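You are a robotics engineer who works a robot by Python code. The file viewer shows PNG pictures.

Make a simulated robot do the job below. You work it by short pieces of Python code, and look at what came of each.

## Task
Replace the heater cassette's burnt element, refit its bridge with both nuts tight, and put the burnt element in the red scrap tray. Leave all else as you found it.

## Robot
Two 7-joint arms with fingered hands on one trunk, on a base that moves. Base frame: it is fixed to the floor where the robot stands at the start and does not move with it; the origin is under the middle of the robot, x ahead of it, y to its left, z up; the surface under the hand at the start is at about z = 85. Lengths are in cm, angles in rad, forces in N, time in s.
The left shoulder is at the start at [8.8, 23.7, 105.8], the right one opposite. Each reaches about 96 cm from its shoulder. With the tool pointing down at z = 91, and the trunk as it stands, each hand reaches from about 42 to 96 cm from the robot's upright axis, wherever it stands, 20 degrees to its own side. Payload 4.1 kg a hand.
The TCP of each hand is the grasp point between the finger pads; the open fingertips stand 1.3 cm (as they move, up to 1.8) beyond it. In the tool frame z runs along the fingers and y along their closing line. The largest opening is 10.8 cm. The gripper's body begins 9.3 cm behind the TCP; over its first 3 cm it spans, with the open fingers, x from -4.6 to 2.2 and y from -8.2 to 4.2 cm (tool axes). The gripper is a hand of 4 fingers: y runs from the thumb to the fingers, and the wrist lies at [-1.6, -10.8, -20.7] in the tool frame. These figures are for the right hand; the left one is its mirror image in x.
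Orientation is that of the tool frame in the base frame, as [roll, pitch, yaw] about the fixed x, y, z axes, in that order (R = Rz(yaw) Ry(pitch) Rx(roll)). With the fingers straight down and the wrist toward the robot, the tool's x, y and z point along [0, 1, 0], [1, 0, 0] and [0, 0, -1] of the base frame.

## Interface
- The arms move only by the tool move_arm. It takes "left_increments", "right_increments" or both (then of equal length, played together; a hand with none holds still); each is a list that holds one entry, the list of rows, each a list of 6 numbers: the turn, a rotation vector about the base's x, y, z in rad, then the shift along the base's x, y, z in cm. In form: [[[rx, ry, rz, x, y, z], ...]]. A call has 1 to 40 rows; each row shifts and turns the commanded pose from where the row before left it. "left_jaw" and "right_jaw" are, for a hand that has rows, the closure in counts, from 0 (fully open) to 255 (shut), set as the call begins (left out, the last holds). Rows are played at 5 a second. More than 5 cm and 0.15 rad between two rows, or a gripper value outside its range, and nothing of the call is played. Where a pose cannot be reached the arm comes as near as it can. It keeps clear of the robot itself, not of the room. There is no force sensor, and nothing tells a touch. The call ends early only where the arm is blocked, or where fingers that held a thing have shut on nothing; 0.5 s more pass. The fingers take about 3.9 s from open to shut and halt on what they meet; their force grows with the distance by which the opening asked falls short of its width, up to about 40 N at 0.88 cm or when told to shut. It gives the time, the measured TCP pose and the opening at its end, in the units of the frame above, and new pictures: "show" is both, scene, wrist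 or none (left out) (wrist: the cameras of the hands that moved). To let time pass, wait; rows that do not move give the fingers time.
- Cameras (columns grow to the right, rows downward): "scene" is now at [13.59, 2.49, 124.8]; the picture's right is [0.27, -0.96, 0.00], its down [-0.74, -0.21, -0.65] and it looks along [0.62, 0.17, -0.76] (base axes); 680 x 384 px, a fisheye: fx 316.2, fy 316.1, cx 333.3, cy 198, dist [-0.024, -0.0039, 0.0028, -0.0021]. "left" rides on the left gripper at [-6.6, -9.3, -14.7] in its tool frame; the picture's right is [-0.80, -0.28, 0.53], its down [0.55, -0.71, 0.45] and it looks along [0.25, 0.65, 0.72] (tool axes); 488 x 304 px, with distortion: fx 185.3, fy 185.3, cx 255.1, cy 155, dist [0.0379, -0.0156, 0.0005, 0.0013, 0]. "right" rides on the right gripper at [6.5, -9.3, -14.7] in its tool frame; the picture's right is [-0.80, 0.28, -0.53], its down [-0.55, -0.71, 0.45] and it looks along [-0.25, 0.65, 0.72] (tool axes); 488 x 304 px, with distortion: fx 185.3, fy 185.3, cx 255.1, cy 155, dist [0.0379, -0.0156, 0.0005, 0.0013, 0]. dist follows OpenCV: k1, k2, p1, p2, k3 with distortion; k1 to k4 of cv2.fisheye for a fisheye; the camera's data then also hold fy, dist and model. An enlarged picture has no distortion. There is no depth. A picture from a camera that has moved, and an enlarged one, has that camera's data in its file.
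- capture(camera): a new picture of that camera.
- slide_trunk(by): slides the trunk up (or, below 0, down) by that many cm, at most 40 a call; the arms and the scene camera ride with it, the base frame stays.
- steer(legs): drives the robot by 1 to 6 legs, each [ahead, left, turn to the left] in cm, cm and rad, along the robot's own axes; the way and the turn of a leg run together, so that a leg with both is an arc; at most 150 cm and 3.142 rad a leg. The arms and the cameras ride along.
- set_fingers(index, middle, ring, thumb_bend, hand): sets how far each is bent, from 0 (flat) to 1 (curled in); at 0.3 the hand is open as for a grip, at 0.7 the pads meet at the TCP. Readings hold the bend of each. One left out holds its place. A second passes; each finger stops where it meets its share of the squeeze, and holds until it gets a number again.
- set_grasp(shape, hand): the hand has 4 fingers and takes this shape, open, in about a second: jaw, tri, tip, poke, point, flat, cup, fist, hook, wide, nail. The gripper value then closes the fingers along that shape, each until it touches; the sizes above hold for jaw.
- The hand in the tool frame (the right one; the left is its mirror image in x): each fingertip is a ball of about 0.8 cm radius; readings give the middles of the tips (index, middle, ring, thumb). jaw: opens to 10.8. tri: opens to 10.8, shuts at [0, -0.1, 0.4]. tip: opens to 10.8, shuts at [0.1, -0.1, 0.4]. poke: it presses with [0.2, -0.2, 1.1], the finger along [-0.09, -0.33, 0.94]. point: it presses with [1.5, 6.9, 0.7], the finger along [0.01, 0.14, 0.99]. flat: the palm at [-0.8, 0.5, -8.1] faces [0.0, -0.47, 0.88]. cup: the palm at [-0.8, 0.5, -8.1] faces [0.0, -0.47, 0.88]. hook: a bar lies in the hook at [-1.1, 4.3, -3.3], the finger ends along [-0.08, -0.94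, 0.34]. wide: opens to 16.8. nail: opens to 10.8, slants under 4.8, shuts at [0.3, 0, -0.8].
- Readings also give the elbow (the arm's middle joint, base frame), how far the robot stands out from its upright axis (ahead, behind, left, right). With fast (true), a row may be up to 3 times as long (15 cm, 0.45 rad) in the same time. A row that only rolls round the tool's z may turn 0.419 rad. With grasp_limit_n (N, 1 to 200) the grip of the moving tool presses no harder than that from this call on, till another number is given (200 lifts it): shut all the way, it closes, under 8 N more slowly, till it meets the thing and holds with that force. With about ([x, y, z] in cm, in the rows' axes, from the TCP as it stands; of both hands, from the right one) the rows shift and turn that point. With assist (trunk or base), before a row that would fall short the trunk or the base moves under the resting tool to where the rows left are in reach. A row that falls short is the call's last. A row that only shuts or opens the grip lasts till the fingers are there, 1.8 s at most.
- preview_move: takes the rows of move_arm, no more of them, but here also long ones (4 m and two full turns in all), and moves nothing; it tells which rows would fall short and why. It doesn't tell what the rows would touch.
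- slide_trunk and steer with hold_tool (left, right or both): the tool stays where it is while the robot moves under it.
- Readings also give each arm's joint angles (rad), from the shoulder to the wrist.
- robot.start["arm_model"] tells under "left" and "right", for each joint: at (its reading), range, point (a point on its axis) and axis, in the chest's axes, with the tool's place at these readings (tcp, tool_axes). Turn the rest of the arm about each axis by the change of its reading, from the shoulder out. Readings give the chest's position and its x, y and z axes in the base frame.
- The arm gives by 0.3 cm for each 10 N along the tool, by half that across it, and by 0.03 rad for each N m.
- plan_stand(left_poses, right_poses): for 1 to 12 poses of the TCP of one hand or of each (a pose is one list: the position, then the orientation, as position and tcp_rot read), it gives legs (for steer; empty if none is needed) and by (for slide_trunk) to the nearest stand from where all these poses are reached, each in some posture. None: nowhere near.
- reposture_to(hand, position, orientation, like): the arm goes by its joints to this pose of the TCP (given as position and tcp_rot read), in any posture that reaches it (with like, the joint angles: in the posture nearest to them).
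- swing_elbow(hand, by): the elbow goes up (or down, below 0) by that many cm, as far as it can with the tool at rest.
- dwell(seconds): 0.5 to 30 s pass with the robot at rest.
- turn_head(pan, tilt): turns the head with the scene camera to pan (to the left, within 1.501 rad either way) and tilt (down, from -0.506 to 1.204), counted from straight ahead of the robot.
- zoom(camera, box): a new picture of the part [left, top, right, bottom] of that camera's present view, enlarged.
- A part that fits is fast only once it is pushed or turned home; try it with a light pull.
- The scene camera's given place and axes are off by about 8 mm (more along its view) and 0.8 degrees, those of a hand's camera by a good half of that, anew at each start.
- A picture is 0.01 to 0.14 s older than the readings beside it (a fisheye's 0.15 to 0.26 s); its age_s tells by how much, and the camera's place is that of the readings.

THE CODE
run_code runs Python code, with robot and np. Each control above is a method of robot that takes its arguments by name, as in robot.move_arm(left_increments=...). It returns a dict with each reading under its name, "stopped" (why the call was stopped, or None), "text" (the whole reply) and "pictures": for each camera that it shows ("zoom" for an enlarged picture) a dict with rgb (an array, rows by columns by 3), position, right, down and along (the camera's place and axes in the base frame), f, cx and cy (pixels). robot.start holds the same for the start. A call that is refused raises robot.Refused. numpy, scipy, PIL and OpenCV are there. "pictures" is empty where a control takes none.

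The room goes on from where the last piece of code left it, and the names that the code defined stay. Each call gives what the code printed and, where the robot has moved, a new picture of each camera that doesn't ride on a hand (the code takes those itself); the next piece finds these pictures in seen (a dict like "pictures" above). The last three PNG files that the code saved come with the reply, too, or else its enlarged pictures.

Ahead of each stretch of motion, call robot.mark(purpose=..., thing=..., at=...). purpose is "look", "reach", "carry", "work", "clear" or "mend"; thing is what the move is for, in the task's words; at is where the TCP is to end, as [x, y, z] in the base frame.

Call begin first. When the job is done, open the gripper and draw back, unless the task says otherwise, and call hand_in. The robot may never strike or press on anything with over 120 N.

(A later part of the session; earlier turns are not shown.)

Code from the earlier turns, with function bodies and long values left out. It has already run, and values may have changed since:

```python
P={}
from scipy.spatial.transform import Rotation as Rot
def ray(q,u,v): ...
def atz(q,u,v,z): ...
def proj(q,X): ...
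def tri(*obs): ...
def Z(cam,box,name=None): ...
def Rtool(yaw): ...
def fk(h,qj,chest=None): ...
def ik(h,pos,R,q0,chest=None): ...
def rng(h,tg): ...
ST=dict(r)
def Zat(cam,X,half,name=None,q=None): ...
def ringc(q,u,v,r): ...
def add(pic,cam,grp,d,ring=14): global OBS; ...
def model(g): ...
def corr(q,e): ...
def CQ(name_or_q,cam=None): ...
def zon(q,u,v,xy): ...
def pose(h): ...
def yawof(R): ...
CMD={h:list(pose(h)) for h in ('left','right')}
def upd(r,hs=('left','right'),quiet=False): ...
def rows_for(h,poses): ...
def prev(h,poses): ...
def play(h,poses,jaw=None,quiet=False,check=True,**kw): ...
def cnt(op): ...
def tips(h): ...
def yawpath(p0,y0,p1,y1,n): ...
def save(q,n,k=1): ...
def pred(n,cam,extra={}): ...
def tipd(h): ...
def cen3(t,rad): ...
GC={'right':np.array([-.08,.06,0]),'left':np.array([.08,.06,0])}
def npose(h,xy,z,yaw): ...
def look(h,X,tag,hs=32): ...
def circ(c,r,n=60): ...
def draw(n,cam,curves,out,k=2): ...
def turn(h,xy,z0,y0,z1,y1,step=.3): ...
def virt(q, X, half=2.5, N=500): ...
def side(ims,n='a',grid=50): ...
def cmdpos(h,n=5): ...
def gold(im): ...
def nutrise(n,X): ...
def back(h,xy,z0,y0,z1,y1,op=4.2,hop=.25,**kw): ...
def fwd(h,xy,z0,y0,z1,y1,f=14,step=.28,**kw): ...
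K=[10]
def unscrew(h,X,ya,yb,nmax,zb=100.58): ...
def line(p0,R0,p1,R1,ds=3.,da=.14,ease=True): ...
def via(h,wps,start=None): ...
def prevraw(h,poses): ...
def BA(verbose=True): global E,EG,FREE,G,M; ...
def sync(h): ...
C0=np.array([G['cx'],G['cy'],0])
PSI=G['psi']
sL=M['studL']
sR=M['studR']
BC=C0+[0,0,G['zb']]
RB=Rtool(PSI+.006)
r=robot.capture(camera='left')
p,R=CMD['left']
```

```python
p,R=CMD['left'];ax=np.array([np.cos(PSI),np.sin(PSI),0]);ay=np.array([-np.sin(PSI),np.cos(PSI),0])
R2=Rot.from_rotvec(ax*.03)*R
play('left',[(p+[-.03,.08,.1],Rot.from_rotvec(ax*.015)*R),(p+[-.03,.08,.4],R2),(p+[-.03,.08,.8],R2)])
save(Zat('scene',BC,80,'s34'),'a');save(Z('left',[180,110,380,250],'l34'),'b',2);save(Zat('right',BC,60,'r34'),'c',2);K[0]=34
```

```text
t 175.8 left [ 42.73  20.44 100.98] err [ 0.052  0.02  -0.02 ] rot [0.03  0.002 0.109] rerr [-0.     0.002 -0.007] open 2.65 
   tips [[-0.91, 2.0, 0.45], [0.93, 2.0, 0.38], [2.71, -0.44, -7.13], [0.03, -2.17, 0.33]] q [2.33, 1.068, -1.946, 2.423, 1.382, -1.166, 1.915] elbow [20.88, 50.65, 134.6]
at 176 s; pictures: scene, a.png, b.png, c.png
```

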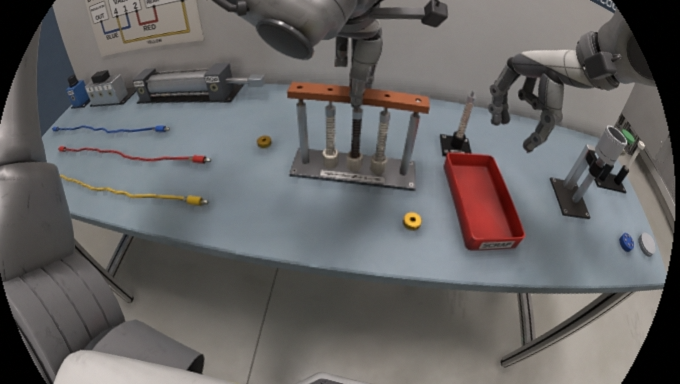

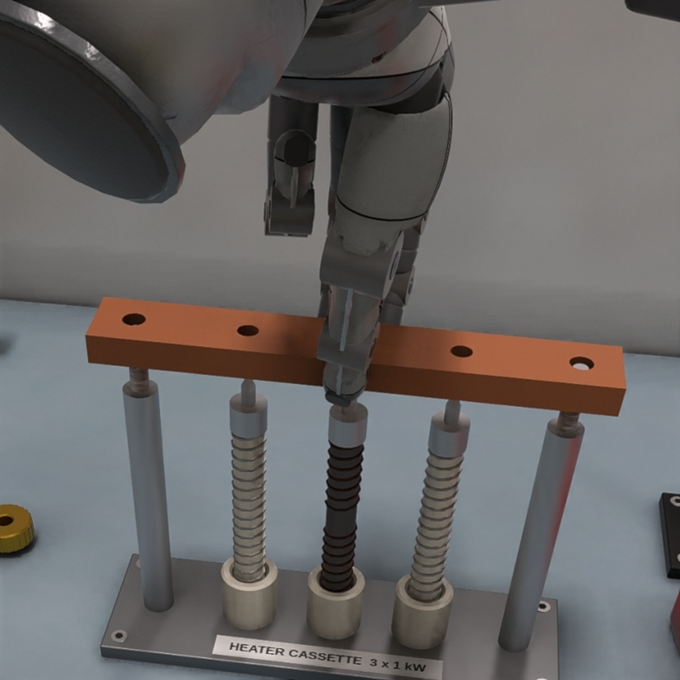

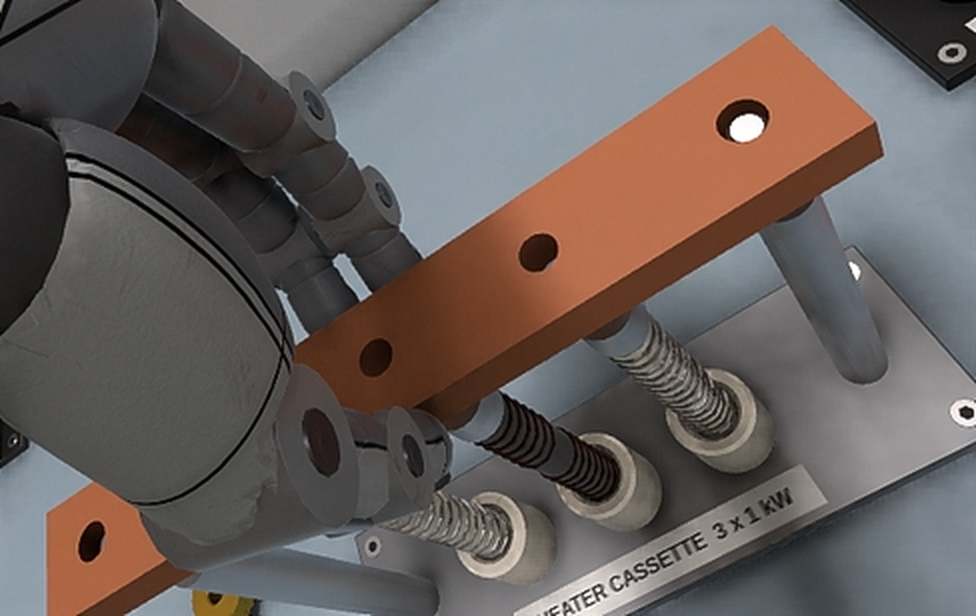

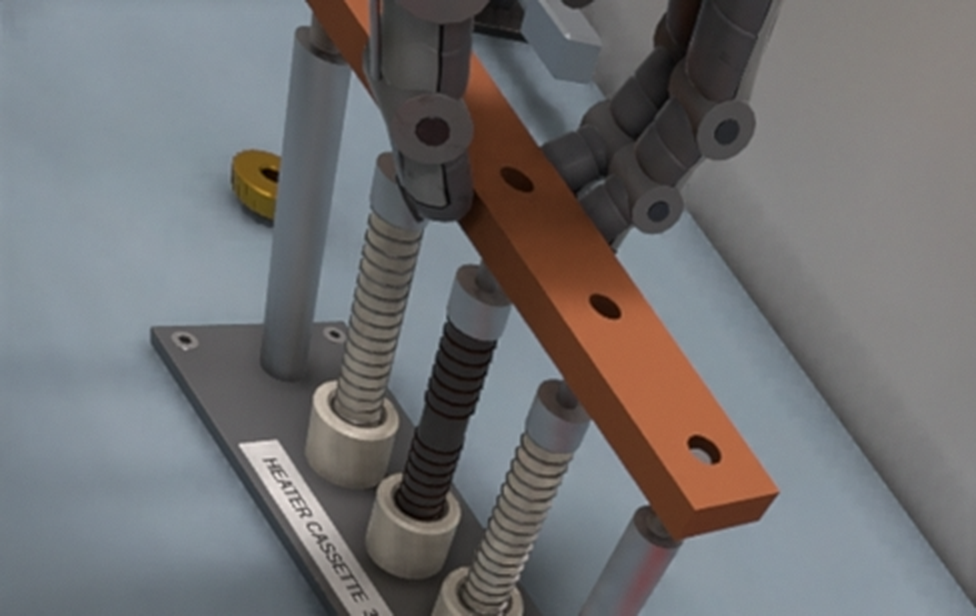

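```python
REF34=(CMD['left'][0].copy(),CMD['left'][1],pose('left'),ST['left_joint angles'])
p,R=CMD['left']
play('left',via('left',[(p+[0,0,1.5],R,.4)]))
REF35=(CMD['left'][0].copy(),CMD['left'][1],pose('left'),ST['left_joint angles'])
save(Zat('scene',BC,80,'s35'),'a');save(Z('left',[180,110,380,250],'l35'),'b',2);save(Zat('right',BC,60,'r35'),'c',2);K[0]=35
```

```text
t 177.2 left [ 42.66  20.27 102.56] err [-0.018 -0.15   0.06 ] rot [0.03  0.002 0.109] rerr [-0.     0.002 -0.007] open 2.64 
   tips [[-0.91, 2.0, 0.45], [0.99, 1.91, 0.41], [2.71, -0.44, -7.13], [0.03, -2.17, 0.33]] q [2.356, 1.077, -1.925, 2.407, 1.435, -1.176, 1.88] elbow [19.89, 50.4, 134.7]
at 177 s; pictures: scene, a.png, b.png, c.png
```

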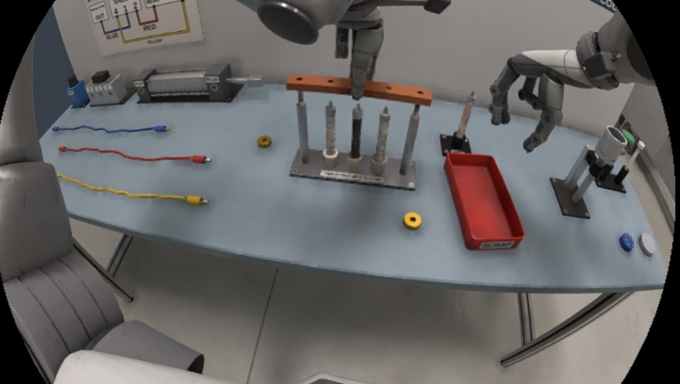

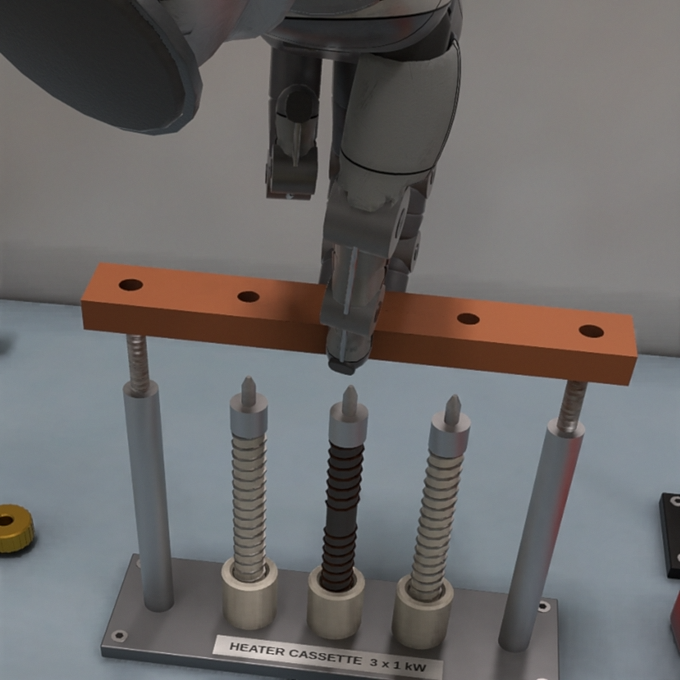

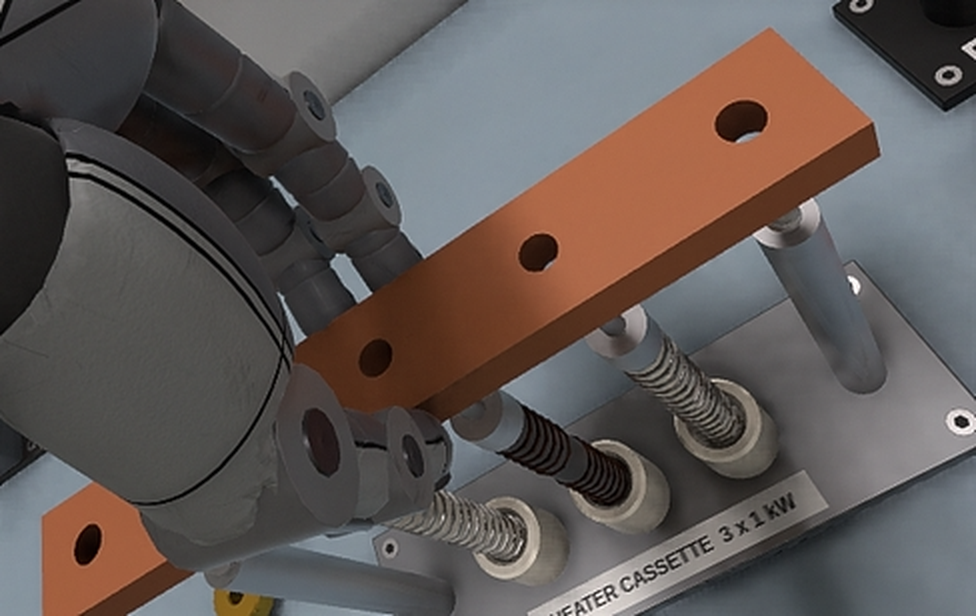

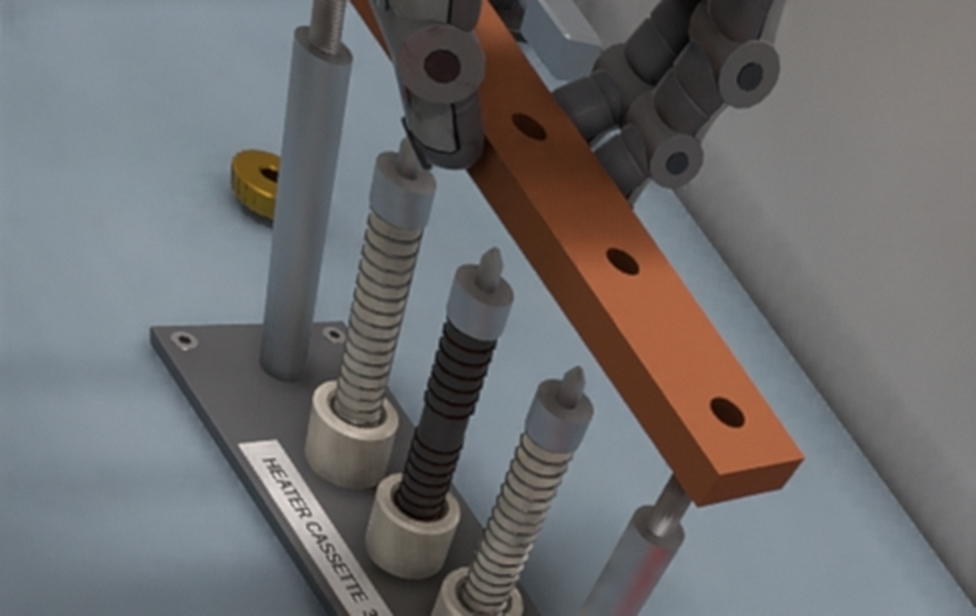

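```python
p,R=CMD['left']
robot.mark(purpose='carry',thing='bridge',at=[47,45,105.5])
play('left',via('left',[(p+[0,0,1.2],R,1.2),(p+[0,1.5,2.5],R,2),([46.5,42,105.5],R,3),([47,45,105.5],R,1.6)]))
save(Zat('scene',C0+[0,0,93.5],52,'s36'),'a');save(Zat('right',C0+[0,0,93.5],42,'r36'),'b',2);Z('left',[180,110,380,250],'l36');K[0]=36
Zat('scene',[41.5,-3.7,87],62,'s36t');Z('right',[130,160,280,304],'r36t')
def rect(c,psi,a,b,z):
    u=np.array([np.cos(psi),np.sin(psi),0]);v=np.array([-np.sin(psi),np.cos(psi),0]);c=np.array([c[0],c[1],z])
    return np.array([c+sa*a*u+sb*b*v for sa,sb in ((1,1),(1,-1),(-1,-1),(-1,1),(1,1))])
q=CQ('z3','scene')
for z in (88,88.5,89):
    print(z,[atz(q,u,v,z)[:2] for u,v in [(133,73),(394,77),(531,540),(194,541)]])
    print(z,[atz(CQ('r3','right'),u/2,v/2,z)[:2] for u,v in [(294,530),(44,612),(72,258),(270,263)]])
```

```text
t 180.6 left [ 47.08  44.98 105.55] err [ 0.08 -0.02  0.05] rot [0.03  0.002 0.109] rerr [-0.     0.002 -0.007] open 2.64 
   tips [[-0.91, 2.0, 0.45], [0.99, 1.91, 0.41], [2.71, -0.44, -7.13], [0.03, -2.17, 0.33]] q [2.323, 1.623, -2.056, 2.248, 1.438, -1.138, 1.169] elbow [8.49, 65.35, 126.06]
88 [array([49.218,  4.523]), array([51.779, -5.429]), array([33.282, -9.97 ]), array([30.567, -0.262])]
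88 [array([48.474,  4.538]), array([50.819, -5.379]), array([ 32.315, -10.004]), array([29.731, -0.042])]
88.5 [array([48.724,  4.513]), array([51.25 , -5.304]), array([33.004, -9.783]), array([30.327, -0.207])]
88.5 [array([48.478,  4.487]), array([50.784, -5.265]), array([32.589, -9.812]), array([30.049, -0.017])]
89 [array([48.231,  4.503]), array([50.722, -5.178]), array([32.727, -9.596]), array([30.086, -0.152])]
89 [array([48.481,  4.435]), array([50.748, -5.151]), array([32.863, -9.62 ]), array([30.366,  0.008])]
at 181 s; pictures: scene, a.png, b.png
```

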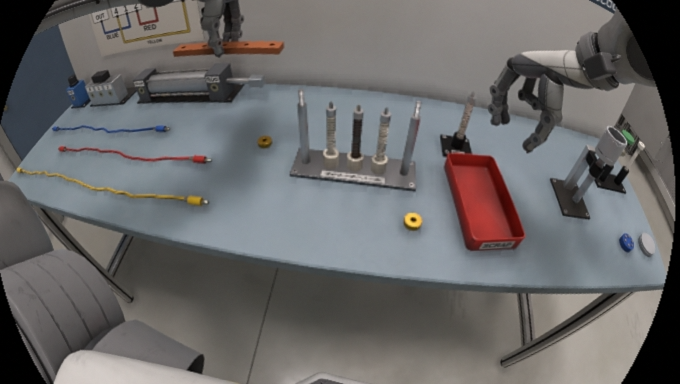

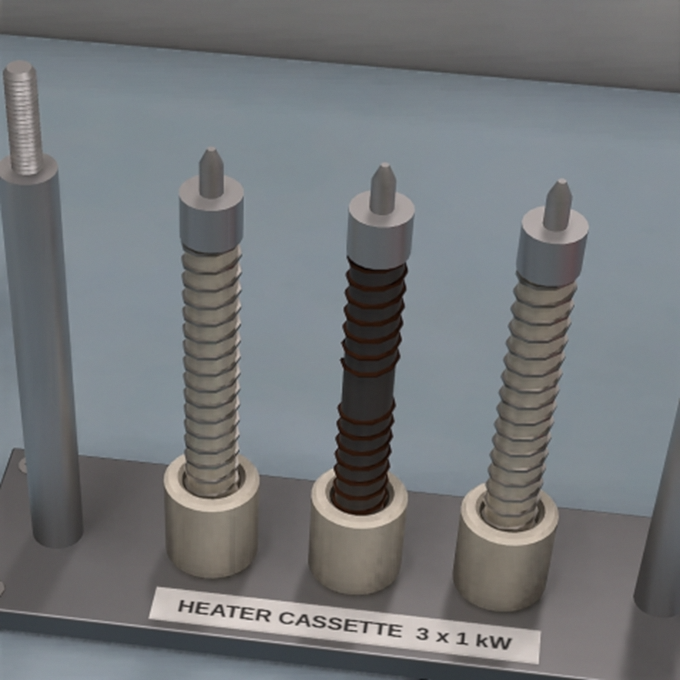

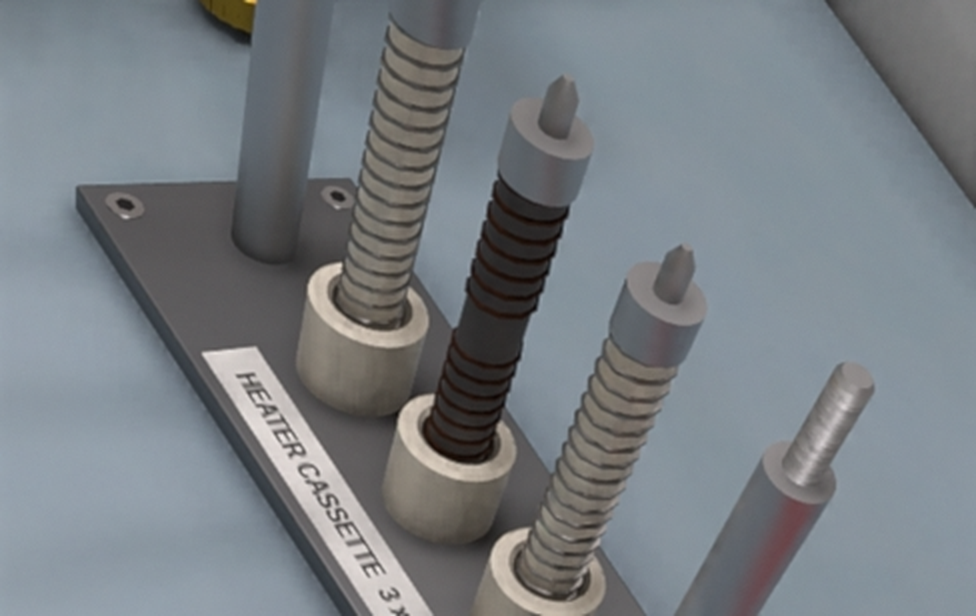

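```python
qs=corr(P['s36'],E['scene']+EG['s31']);qr=corr(P['r36'],E['right']+EG['r18'])
print(proj(qs,sL),proj(qr,sR)*2,proj(qr,M['sFL'])*2)
print('tip1',tri((qs,385.5,165.5),(qr,283,39)),M['h1'])
print('tip2',tri((qs,562,181.5),(qr,341.5,124)),M['h2'])
print('captop1',tri((qs,381.5,208),(qr,276.5,64)))
print('socket1',tri((qs,358.5,498),(qr,228.5,219)))
dv=(qs['position']-C0)[:2];dv/=np.linalg.norm(dv)
print('cap bottom',zon(qs,377,268,C0[:2]+dv*.72),'cap dia',np.linalg.norm(atz(qs,348,208,98.1)-atz(qs,415,210,98.1)),'sock',np.linalg.norm(atz(qs,310,497,88.6)-atz(qs,407,499,88.6)),np.linalg.norm(atz(qs,327,497,88.6)-atz(qs,391,499,88.6)))
TD=np.array([np.cos(.245),np.sin(.245),0]);TN=np.array([-TD[1],TD[0],0]);TC=np.array([40.6,-2.6,85.85])
def Rlay(th,yaw=-np.pi/2): return Rot.from_rotvec(TN*th)*Rtool(yaw+.245)   # tool z tilts toward -TD
print(Rlay(.7).as_matrix())
Lg=10.8;Ed=TC-TD*6.2+[0,0,.5]
for yaw in (-np.pi/2,np.pi/2):
  for th in (.6,.78):
    pp=[(C0+[0,0,104],Rtool(PSI)),(C0+[0,0,97.35],Rtool(PSI)),(C0+[0,0,102],Rtool(PSI)),(C0+[-7,0,103],Rtool(PSI)),(np.array([36,5,104]),Rtool(yaw/2)),(Ed+Lg*(TD*np.sin(th)+[0,0,np.cos(th)])+[0,0,4],Rlay(th,yaw)),(Ed+Lg*(TD*np.sin(th)+[0,0,np.cos(th)]),Rlay(th,yaw)),(Ed+Lg*TD+[0,0,1.5],Rlay(.43,yaw))]
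    print(yaw,th,prevraw('right',pp))
```

```text
[[19.379 66.678]] [[851.686 375.673]] [[119.991 205.794]]
tip1 (array([42.674, 20.334, 99.24 ]), array([0.045, 0.045])) [42.648 20.34  99.463]
tip2 (array([43.122, 16.17 , 99.233]), array([0.024, 0.024])) [43.11  16.184 99.463]
captop1 (array([42.74 , 20.364, 98.034]), array([0.056, 0.056]))
socket1 (array([42.739, 20.377, 88.639]), array([0.076, 0.076]))
cap bottom [41.94  20.207 96.808] cap dia 1.6206615391951416 sock 2.7198466335269185 1.7941396056342653
[[ 0.742  0.243 -0.625]
 [ 0.186 -0.97  -0.156]
 [-0.644 -0.    -0.765]]
-1.5707963267948966 0.6 every row is in reach
-1.5707963267948966 0.78 every row is in reach
1.5707963267948966 0.6 right hand would fall short: row 6, 7, 8 (row 6: joint 7 at its end (1 is at the shoulder); short by 6.1 cm and 0.716 rad; another posture of the arm reaches the last pose; with assist the robot looks for a place from which the rows are in reach)
1.5707963267948966 0.78 right hand would fall short: row 6, 7, 8 (row 6: joint 7 at its end (1 is at the shoulder); short by 6.7 cm and 0.768 rad; another posture of the arm reaches the last pose; with assist the robot looks for a place from which the rows are in reach)
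at 181 s; pictures: scene
```

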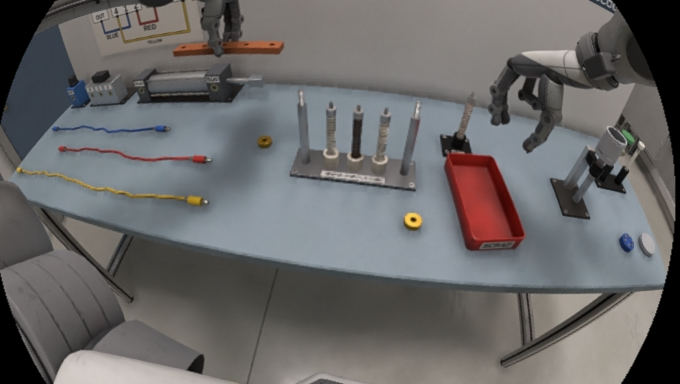

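```python
sync('right');GC['right']=np.array([-.06,.05,0])
E1=np.array([42.66,20.34,0])
robot.mark(purpose='reach',thing='burnt element',at=[42.66,20.34,97.6])
g=npose('right',E1,97.6,PSI)
pp=via('right',[([39.5,1,104],Rtool(.5)),([42.3,17.5,104.2],Rtool(PSI+.03),3.5),(g[0]+[0,-.5,5],g[1]),(g[0]+[0,0,3],g[1]),(g[0],g[1],1.)])
play('right',pp,jaw=cnt(3.2))
save(Zat('scene',C0+[0,0,93.5],52,'s37'),'a');save(Z('right',[170,130,330,240],'r37'),'b',2);K[0]=37
draw('r37','right',[circ(E1+[0,0,98.03],.8),circ(E1+[0,0,88.65],1.35),E1+[0,0,99.24]]+[t for t in tips('right')],'b')
```

```text
sync right [-0.064  0.083 -0.15 ]
t 184.2 right [42.63 20.35 97.6 ] err [ 0.026 -0.044  0.   ] rot [ 0.002 -0.003  0.109] rerr [ 0.002 -0.002 -0.002] open 3.08 
   tips [[0.88, 2.39, 0.47], [-1.03, 2.36, 0.49], [-2.7, -0.79, -5.95], [-0.09, -2.54, 0.27]] q [2.297, 0.55, -1.808, 1.742, -1.541, 1.037, -1.559] elbow [27.34, -12.02, 133.9]
at 184 s; pictures: scene, a.png, b.png
```

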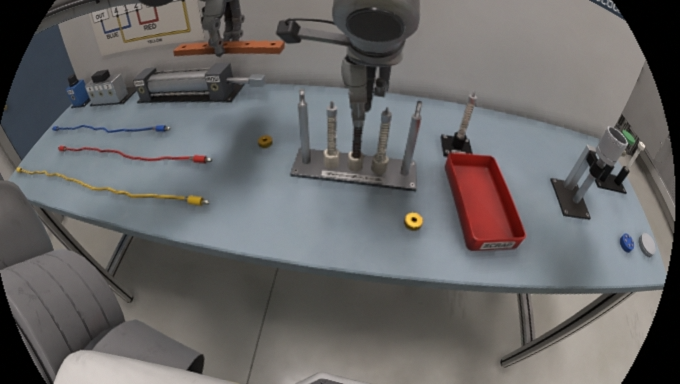

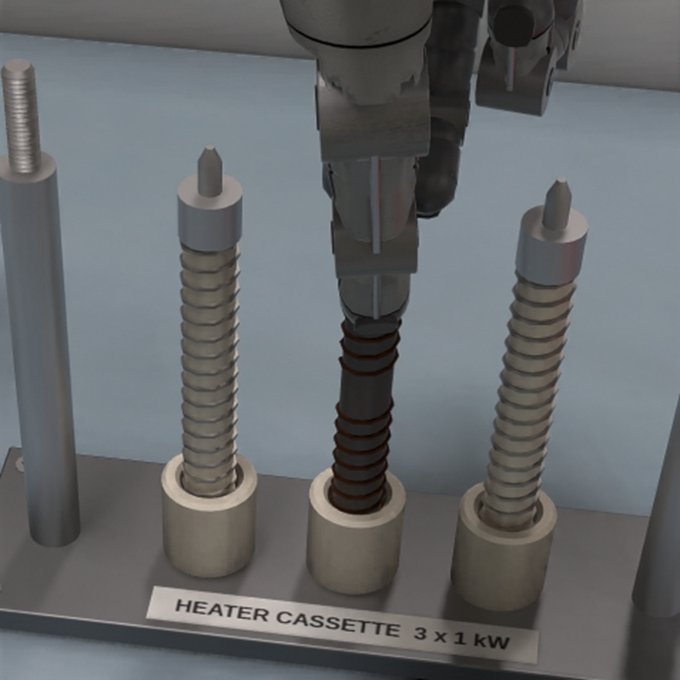

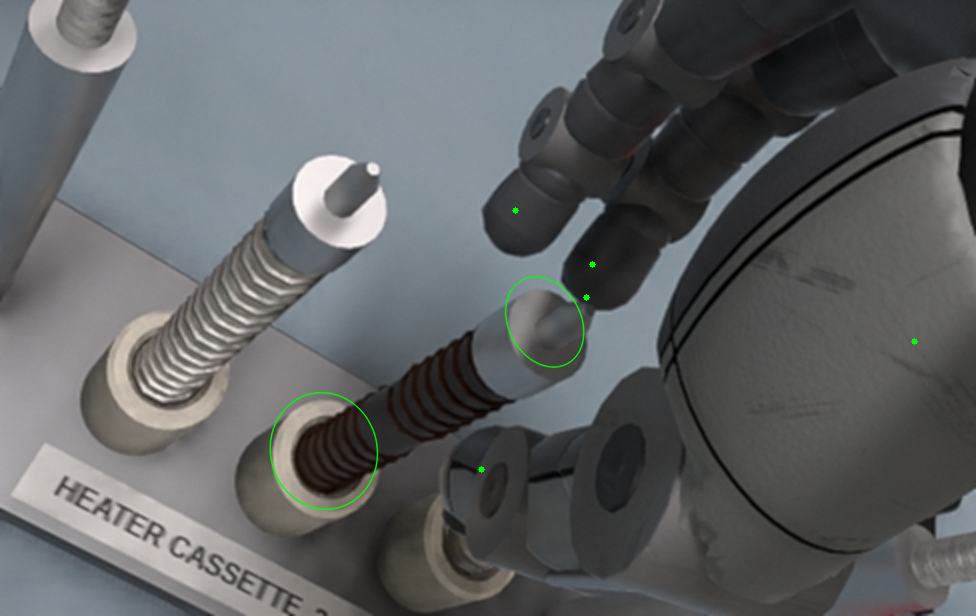

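```python
d=atz(CQ('r37','right'),274,166.5,98.03)-(E1+[0,0,98.03]);print(d)
p,R=CMD['right'];p=p+0.7*d
play('right',[(p,R)]*6,jaw=255,grasp_limit_n=18)
GB=(CMD['right'][0].copy(),pose('right'))
Zat('scene',C0+[0,0,93.5],52,'s38');Z('right',[170,130,330,240],'r38')
robot.mark(purpose='work',thing='burnt element',at=[42.6,20.3,101.5])
play('right',via('right',[(p+[0,0,1.2],R,.3)]))
Zat('scene',C0+[0,0,93.5],52,'s39');Z('right',[170,130,330,240],'r39');K[0]=39
side([P['s38']['rgb'],P['s39']['rgb']],'a',0);save(P['r38'],'b',2);save(P['r39'],'c',2)
```

```text
[-0.166 -0.158  0.   ]
t 185.9 right [42.55 20.26 97.57] err [ 0.063 -0.023 -0.03 ] rot [ 0.003 -0.003  0.109] rerr [ 0.003 -0.002 -0.002] open 0.68 
   tips [[0.85, 0.91, 0.57], [-1.19, 0.87, 0.39], [-2.7, -0.76, -6.49], [-0.01, -1.31, 0.25]] q [2.299, 0.552, -1.808, 1.747, -1.543, 1.037, -1.555] elbow [27.34, -12.02, 133.9]
t 187.2 right [42.42 20.24 98.74] err [-0.067 -0.043 -0.06 ] rot [ 0.003 -0.003  0.109] rerr [ 0.003 -0.002 -0.002] open 0.67 
   tips [[0.85, 0.91, 0.57], [-0.98, 0.88, 0.3], [-2.63, -0.43, -7.04], [-0.01, -1.31, 0.25]] q [2.307, 0.565, -1.796, 1.74, -1.522, 1.052, -1.581] elbow [27.11, -12.24, 134.06]
at 187 s; pictures: scene, a.png, b.png, c.png
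```

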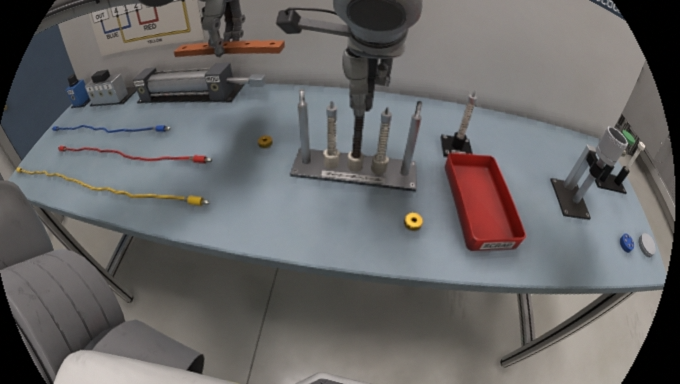

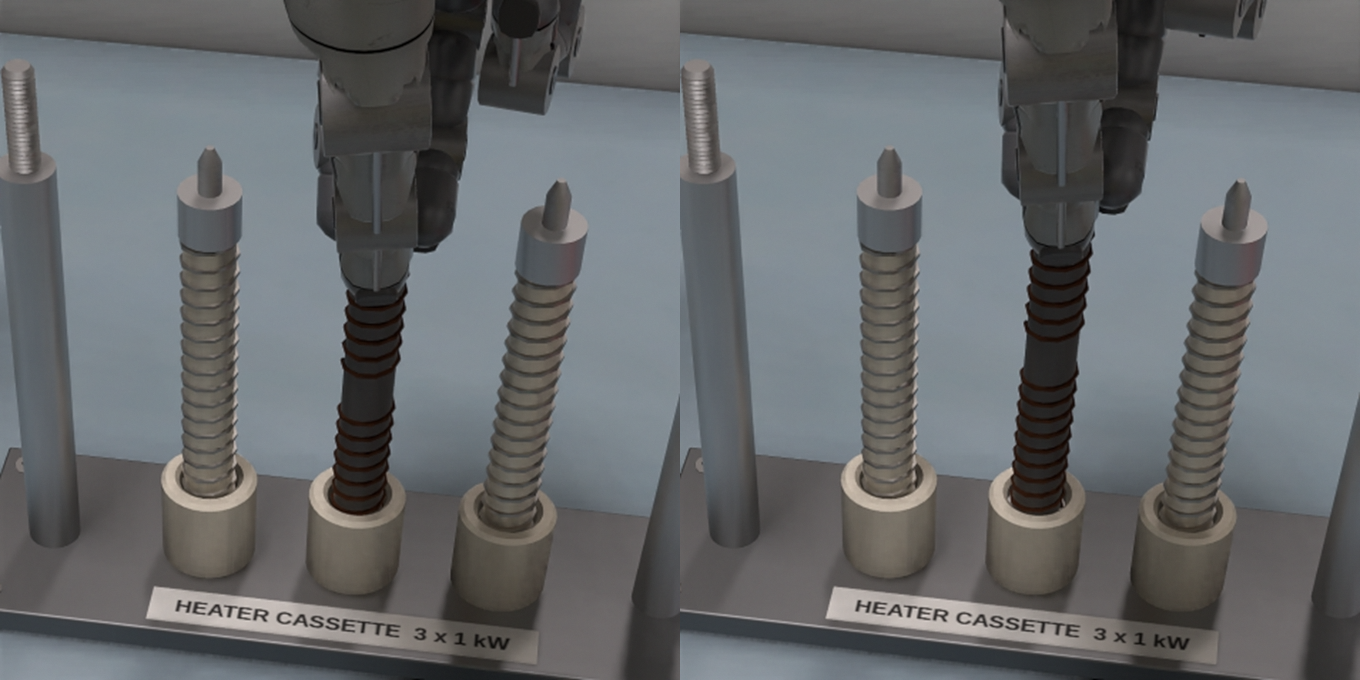

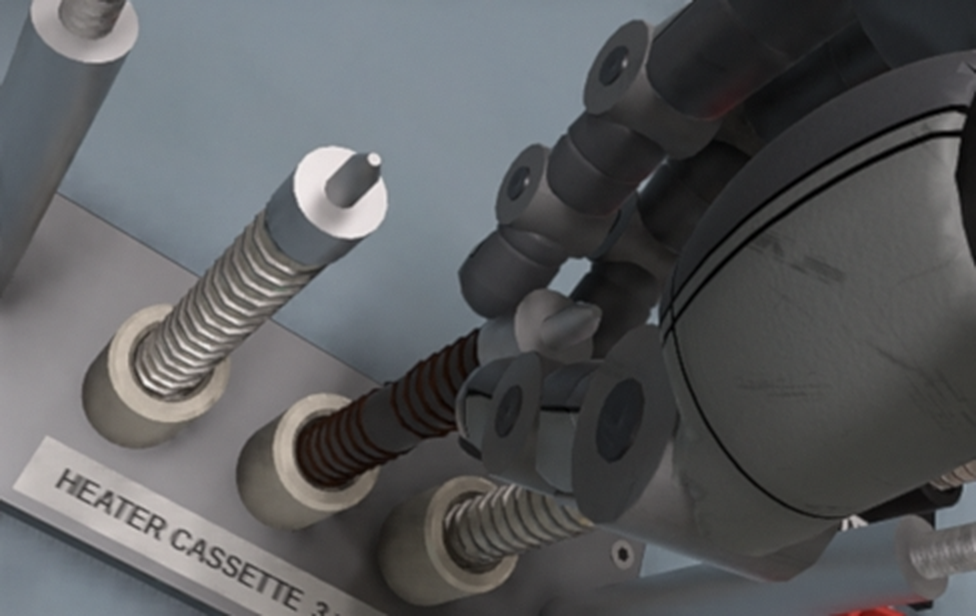

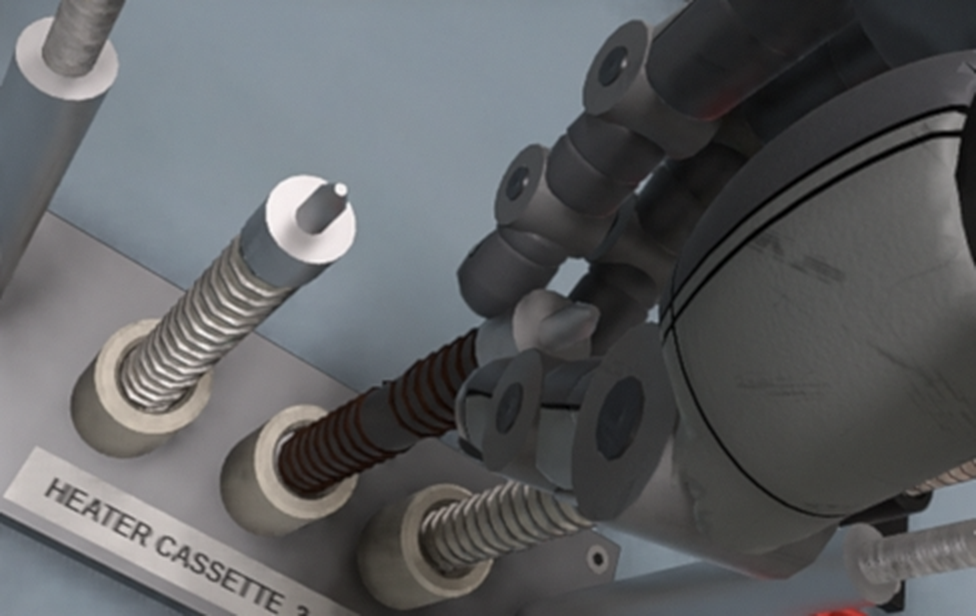

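```python
p,R=CMD['right']
play('right',via('right',[(p+[0,0,1.4],R,.5),(p+[0,0,3.2],R,.9)]))
Zat('scene',C0+[0,0,92],45,'s40');Z('right',[170,160,290,250],'r40');K[0]=40
save(P['s40'],'a');save(P['r40'],'b',2)
```

```text
t 188.8 right [ 42.43  20.16 102.02] err [-0.057 -0.123  0.02 ] rot [ 0.003 -0.003  0.109] rerr [ 0.003 -0.002 -0.002] open 0.67 
   tips [[0.88, 0.9, 0.36], [-0.98, 0.88, 0.3], [-2.63, -0.43, -7.04], [-0.01, -1.31, 0.25]] q [2.328, 0.597, -1.763, 1.707, -1.468, 1.091, -1.655] elbow [26.08, -13.17, 135.06]
at 189 s; pictures: scene, a.png, b.png
```

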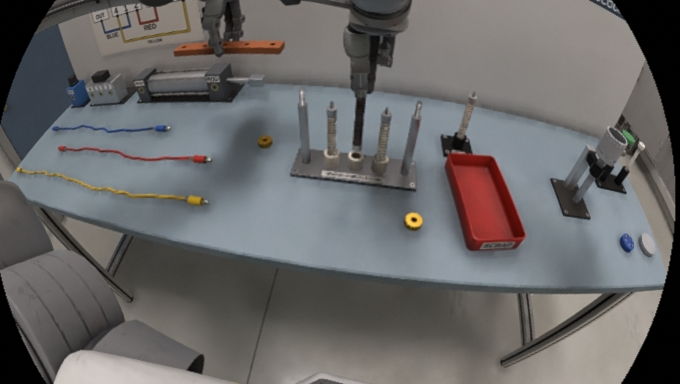

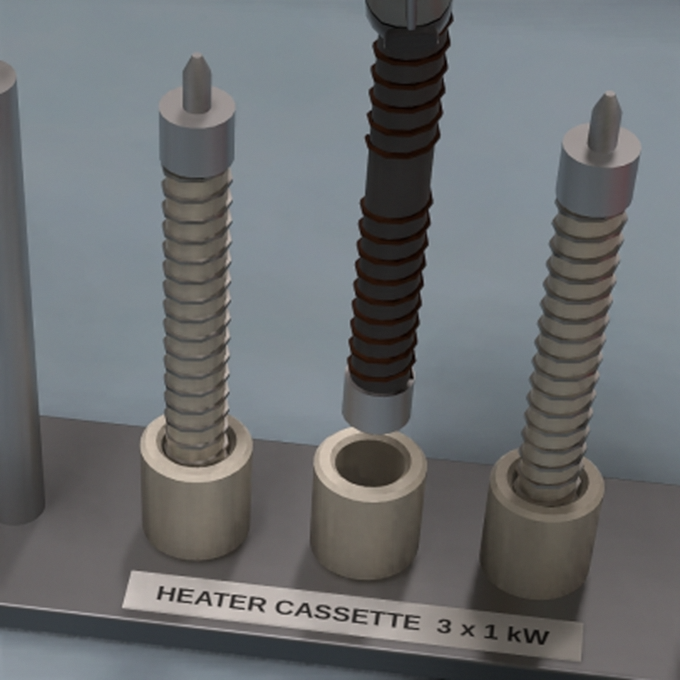

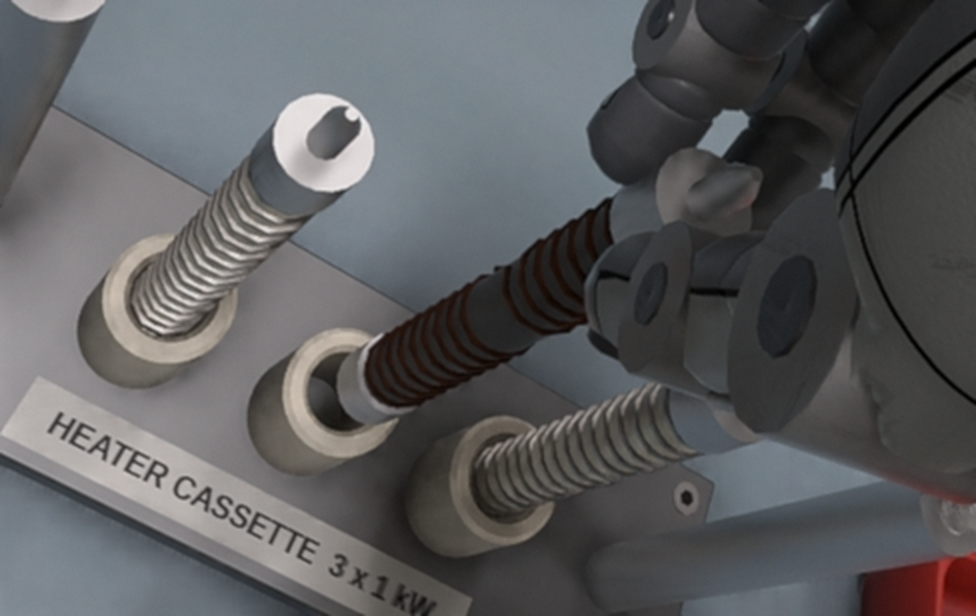

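```python
print('low end',zon(CQ('s40','scene'),376,433,E1[:2]+dv*.8))
aD=.12;D=np.array([np.cos(aD),np.sin(aD),0]);N=np.array([-D[1],D[0],0]);kz=np.array([0,0,1.])
def Rl(th):return Rot.from_rotvec(-N*th)*Rtool(-np.pi/2+aD)
Ed=TC+7.2*TD-.3*TN
def laypose(al,th,up=0):
    # al: element's lean, th: hand's lean; lower rim of the end cap rests at Ed
    c=Ed+.8*(D*np.cos(al)+kz*np.sin(al));piv=c+11.05*(-D*np.sin(al)+kz*np.cos(al));R=Rl(th)
    return (piv-R.apply([0,0,.35])+kz*up,R)
p,R=CMD['right']
pp=via('right',[(p+[-1.5,-.15,.3],R,1.5),([37,19.3,102.7],Rtool(-.1)),([35.8,15,102.7],Rtool(-.55)),([36.5,3.5,102],Rtool(-1.25)),laypose(.78,.78,4.2),(*laypose(.78,.78,.5),1.3)])
rest=[laypose(a,t) for a,t in zip(np.linspace(.78,1.4,9),np.linspace(.78,.58,9))]
print(len(pp),prevraw('right',pp+rest),rest[-1][0])
robot.mark(purpose='carry',thing='burnt element',at=[float(x) for x in rest[-1][0]])
assert prev('right',pp+rest)[0]
r=play('right',pp,show='wrist');save(r['pictures']['right'],'b',2)
save(Zat('scene',TC+[0,0,3],62,'s41'),'a');Z('right',[150,140,310,260],'r41');K[0]=41
```

```text
low end [41.878 20.166 90.381]
22 every row is in reach [36.791 -2.455 88.809]
t 193.7 right [40.21 -2.04 95.  ] err [-0.053 -0.004 -0.017] rot [ 0.773  0.001 -1.456] rerr [ 0.     0.007 -0.005] open 0.75 
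   tips [[0.88, 0.9, 0.36], [-0.98, 0.88, 0.3], [-2.63, -0.43, -7.04], [0.0, -1.31, 0.17]] q [2.487, 0.501, -2.185, 2.222, -1.63, 1.319, 0.531] elbow [22.84, -8.83, 138.24]
at 194 s; pictures: scene, b.png, a.png
```

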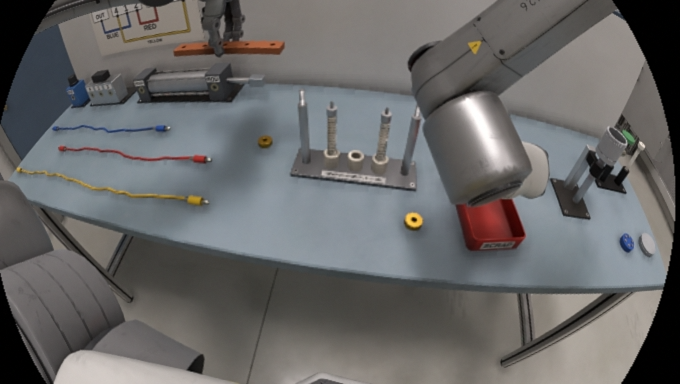

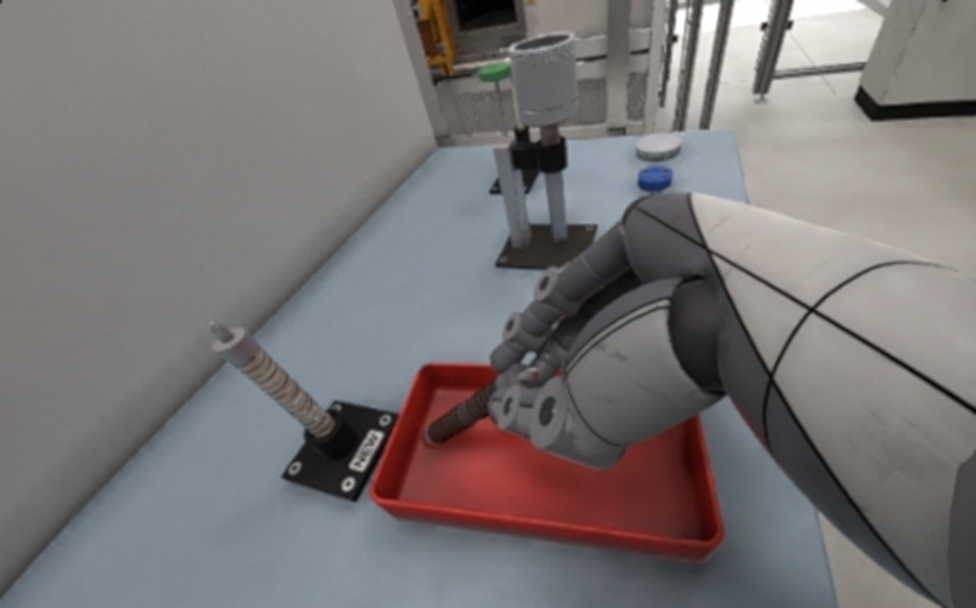

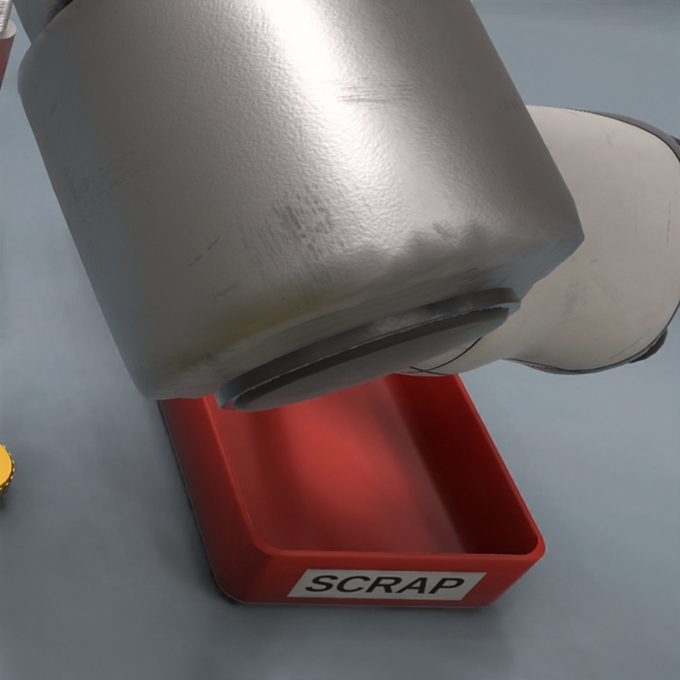

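```python
r=play('right',rest,jaw=255,grasp_limit_n=8,show='wrist');save(r['pictures']['right'],'b',2)
save(Z('right',[150,120,350,260],'r42'),'c',2);K[0]=42
```

```text
t 195.9 right [36.85 -2.56 88.75] err [ 0.059 -0.105 -0.059] rot [ 0.579 -0.004 -1.457] rerr [-0.004  0.001 -0.007] open 0.75 
   tips [[0.98, 0.65, 0.39], [-0.9, 1.14, 0.51], [-2.63, -0.43, -7.04], [-0.01, -1.58, 0.29]] q [2.381, 0.456, -2.183, 2.231, -1.574, 1.276, 0.483] elbow [26.63, -8.2, 135.12]
at 196 s; pictures: scene, b.png, c.png
```

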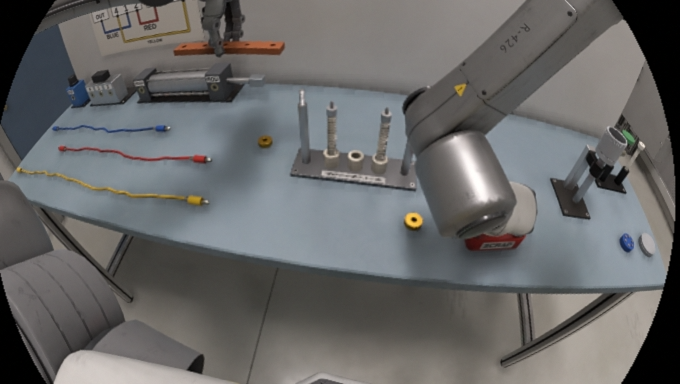

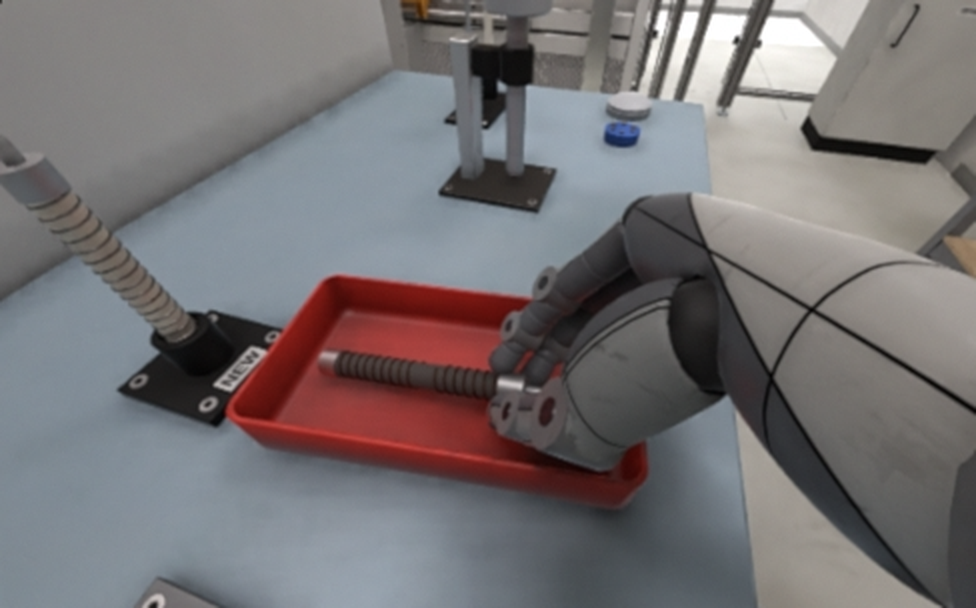

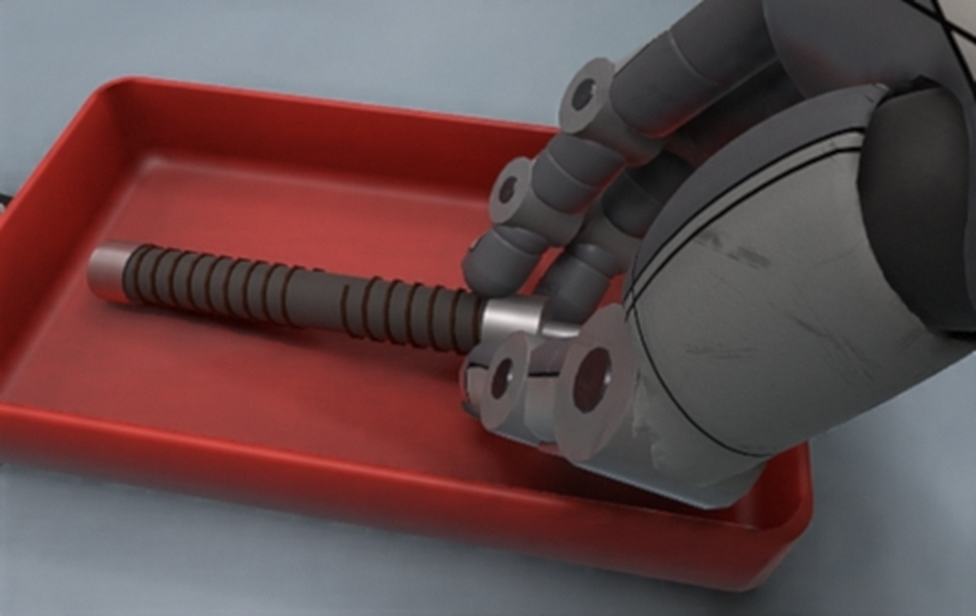

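```python
p,R=CMD['right'];NT=M['ntip'].copy();NE=np.array([(NT[0]+G['nx'])/2,(NT[1]+G['ny'])/2,0])
g=npose('right',NE,97.65,PSI);rv=(g[1]*R.inv()).as_rotvec();Ri=lambda s:Rot.from_rotvec(rv*s)*R
robot.mark(purpose='clear',thing='burnt element',at=[float(x) for x in p+[0,0,3]])
play('right',[(p,R),(p+[0,0,1.2],R),(p+[.2,0,3],Ri(.05))],jaw=cnt(3.2))
robot.mark(purpose='reach',thing='new element',at=[float(x) for x in g[0]])
pp=via('right',[([39,-2,96],Ri(.3)),([45,-.5,102.3],Ri(.63)),([52.5,1.2,103],Ri(.93)),(g[0]+[0,0,4],g[1]),(g[0]+[0,0,2.4],g[1]),(g[0],g[1],.8)])
play('right',pp)
save(Zat('scene',NE+[-5,0,92],70,'s43'),'a');Z('right',[170,130,330,240],'r43');K[0]=43
draw('r43','right',[circ(NE+[0,0,98.07],.8),circ(NE+[0,0,88.65],1.35),NT]+[t for t in tips('right')],'b')
```

```text
t 198.2 right [36.91 -2.39 91.79] err [-0.081  0.065 -0.019] rot [ 0.559 -0.023 -1.38 ] rerr [-0.001 -0.003 -0.006] open 3.08 
   tips [[1.03, 2.31, 0.46], [-0.86, 2.44, 0.49], [-2.64, -0.81, -6.08], [-0.24, -2.52, 0.21]] q [2.45, 0.525, -2.176, 2.253, -1.564, 1.271, 0.344] elbow [23.8, -9.99, 137.28]
t 201.9 right [54.78  1.77 97.77] err [0.045 0.117 0.12 ] rot [ 0.004 -0.002  0.111] rerr [ 0.004 -0.001  0.   ] open 3.08 
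   tips [[1.03, 2.31, 0.46], [-0.86, 2.44, 0.49], [-2.64, -0.81, -6.08], [-0.24, -2.52, 0.21]] q [2.204, 0.911, -2.049, 1.676, -1.485, 0.805, -2.051] elbow [25.89, -26.37, 131.63]
at 202 s; pictures: scene, a.png, b.png
```

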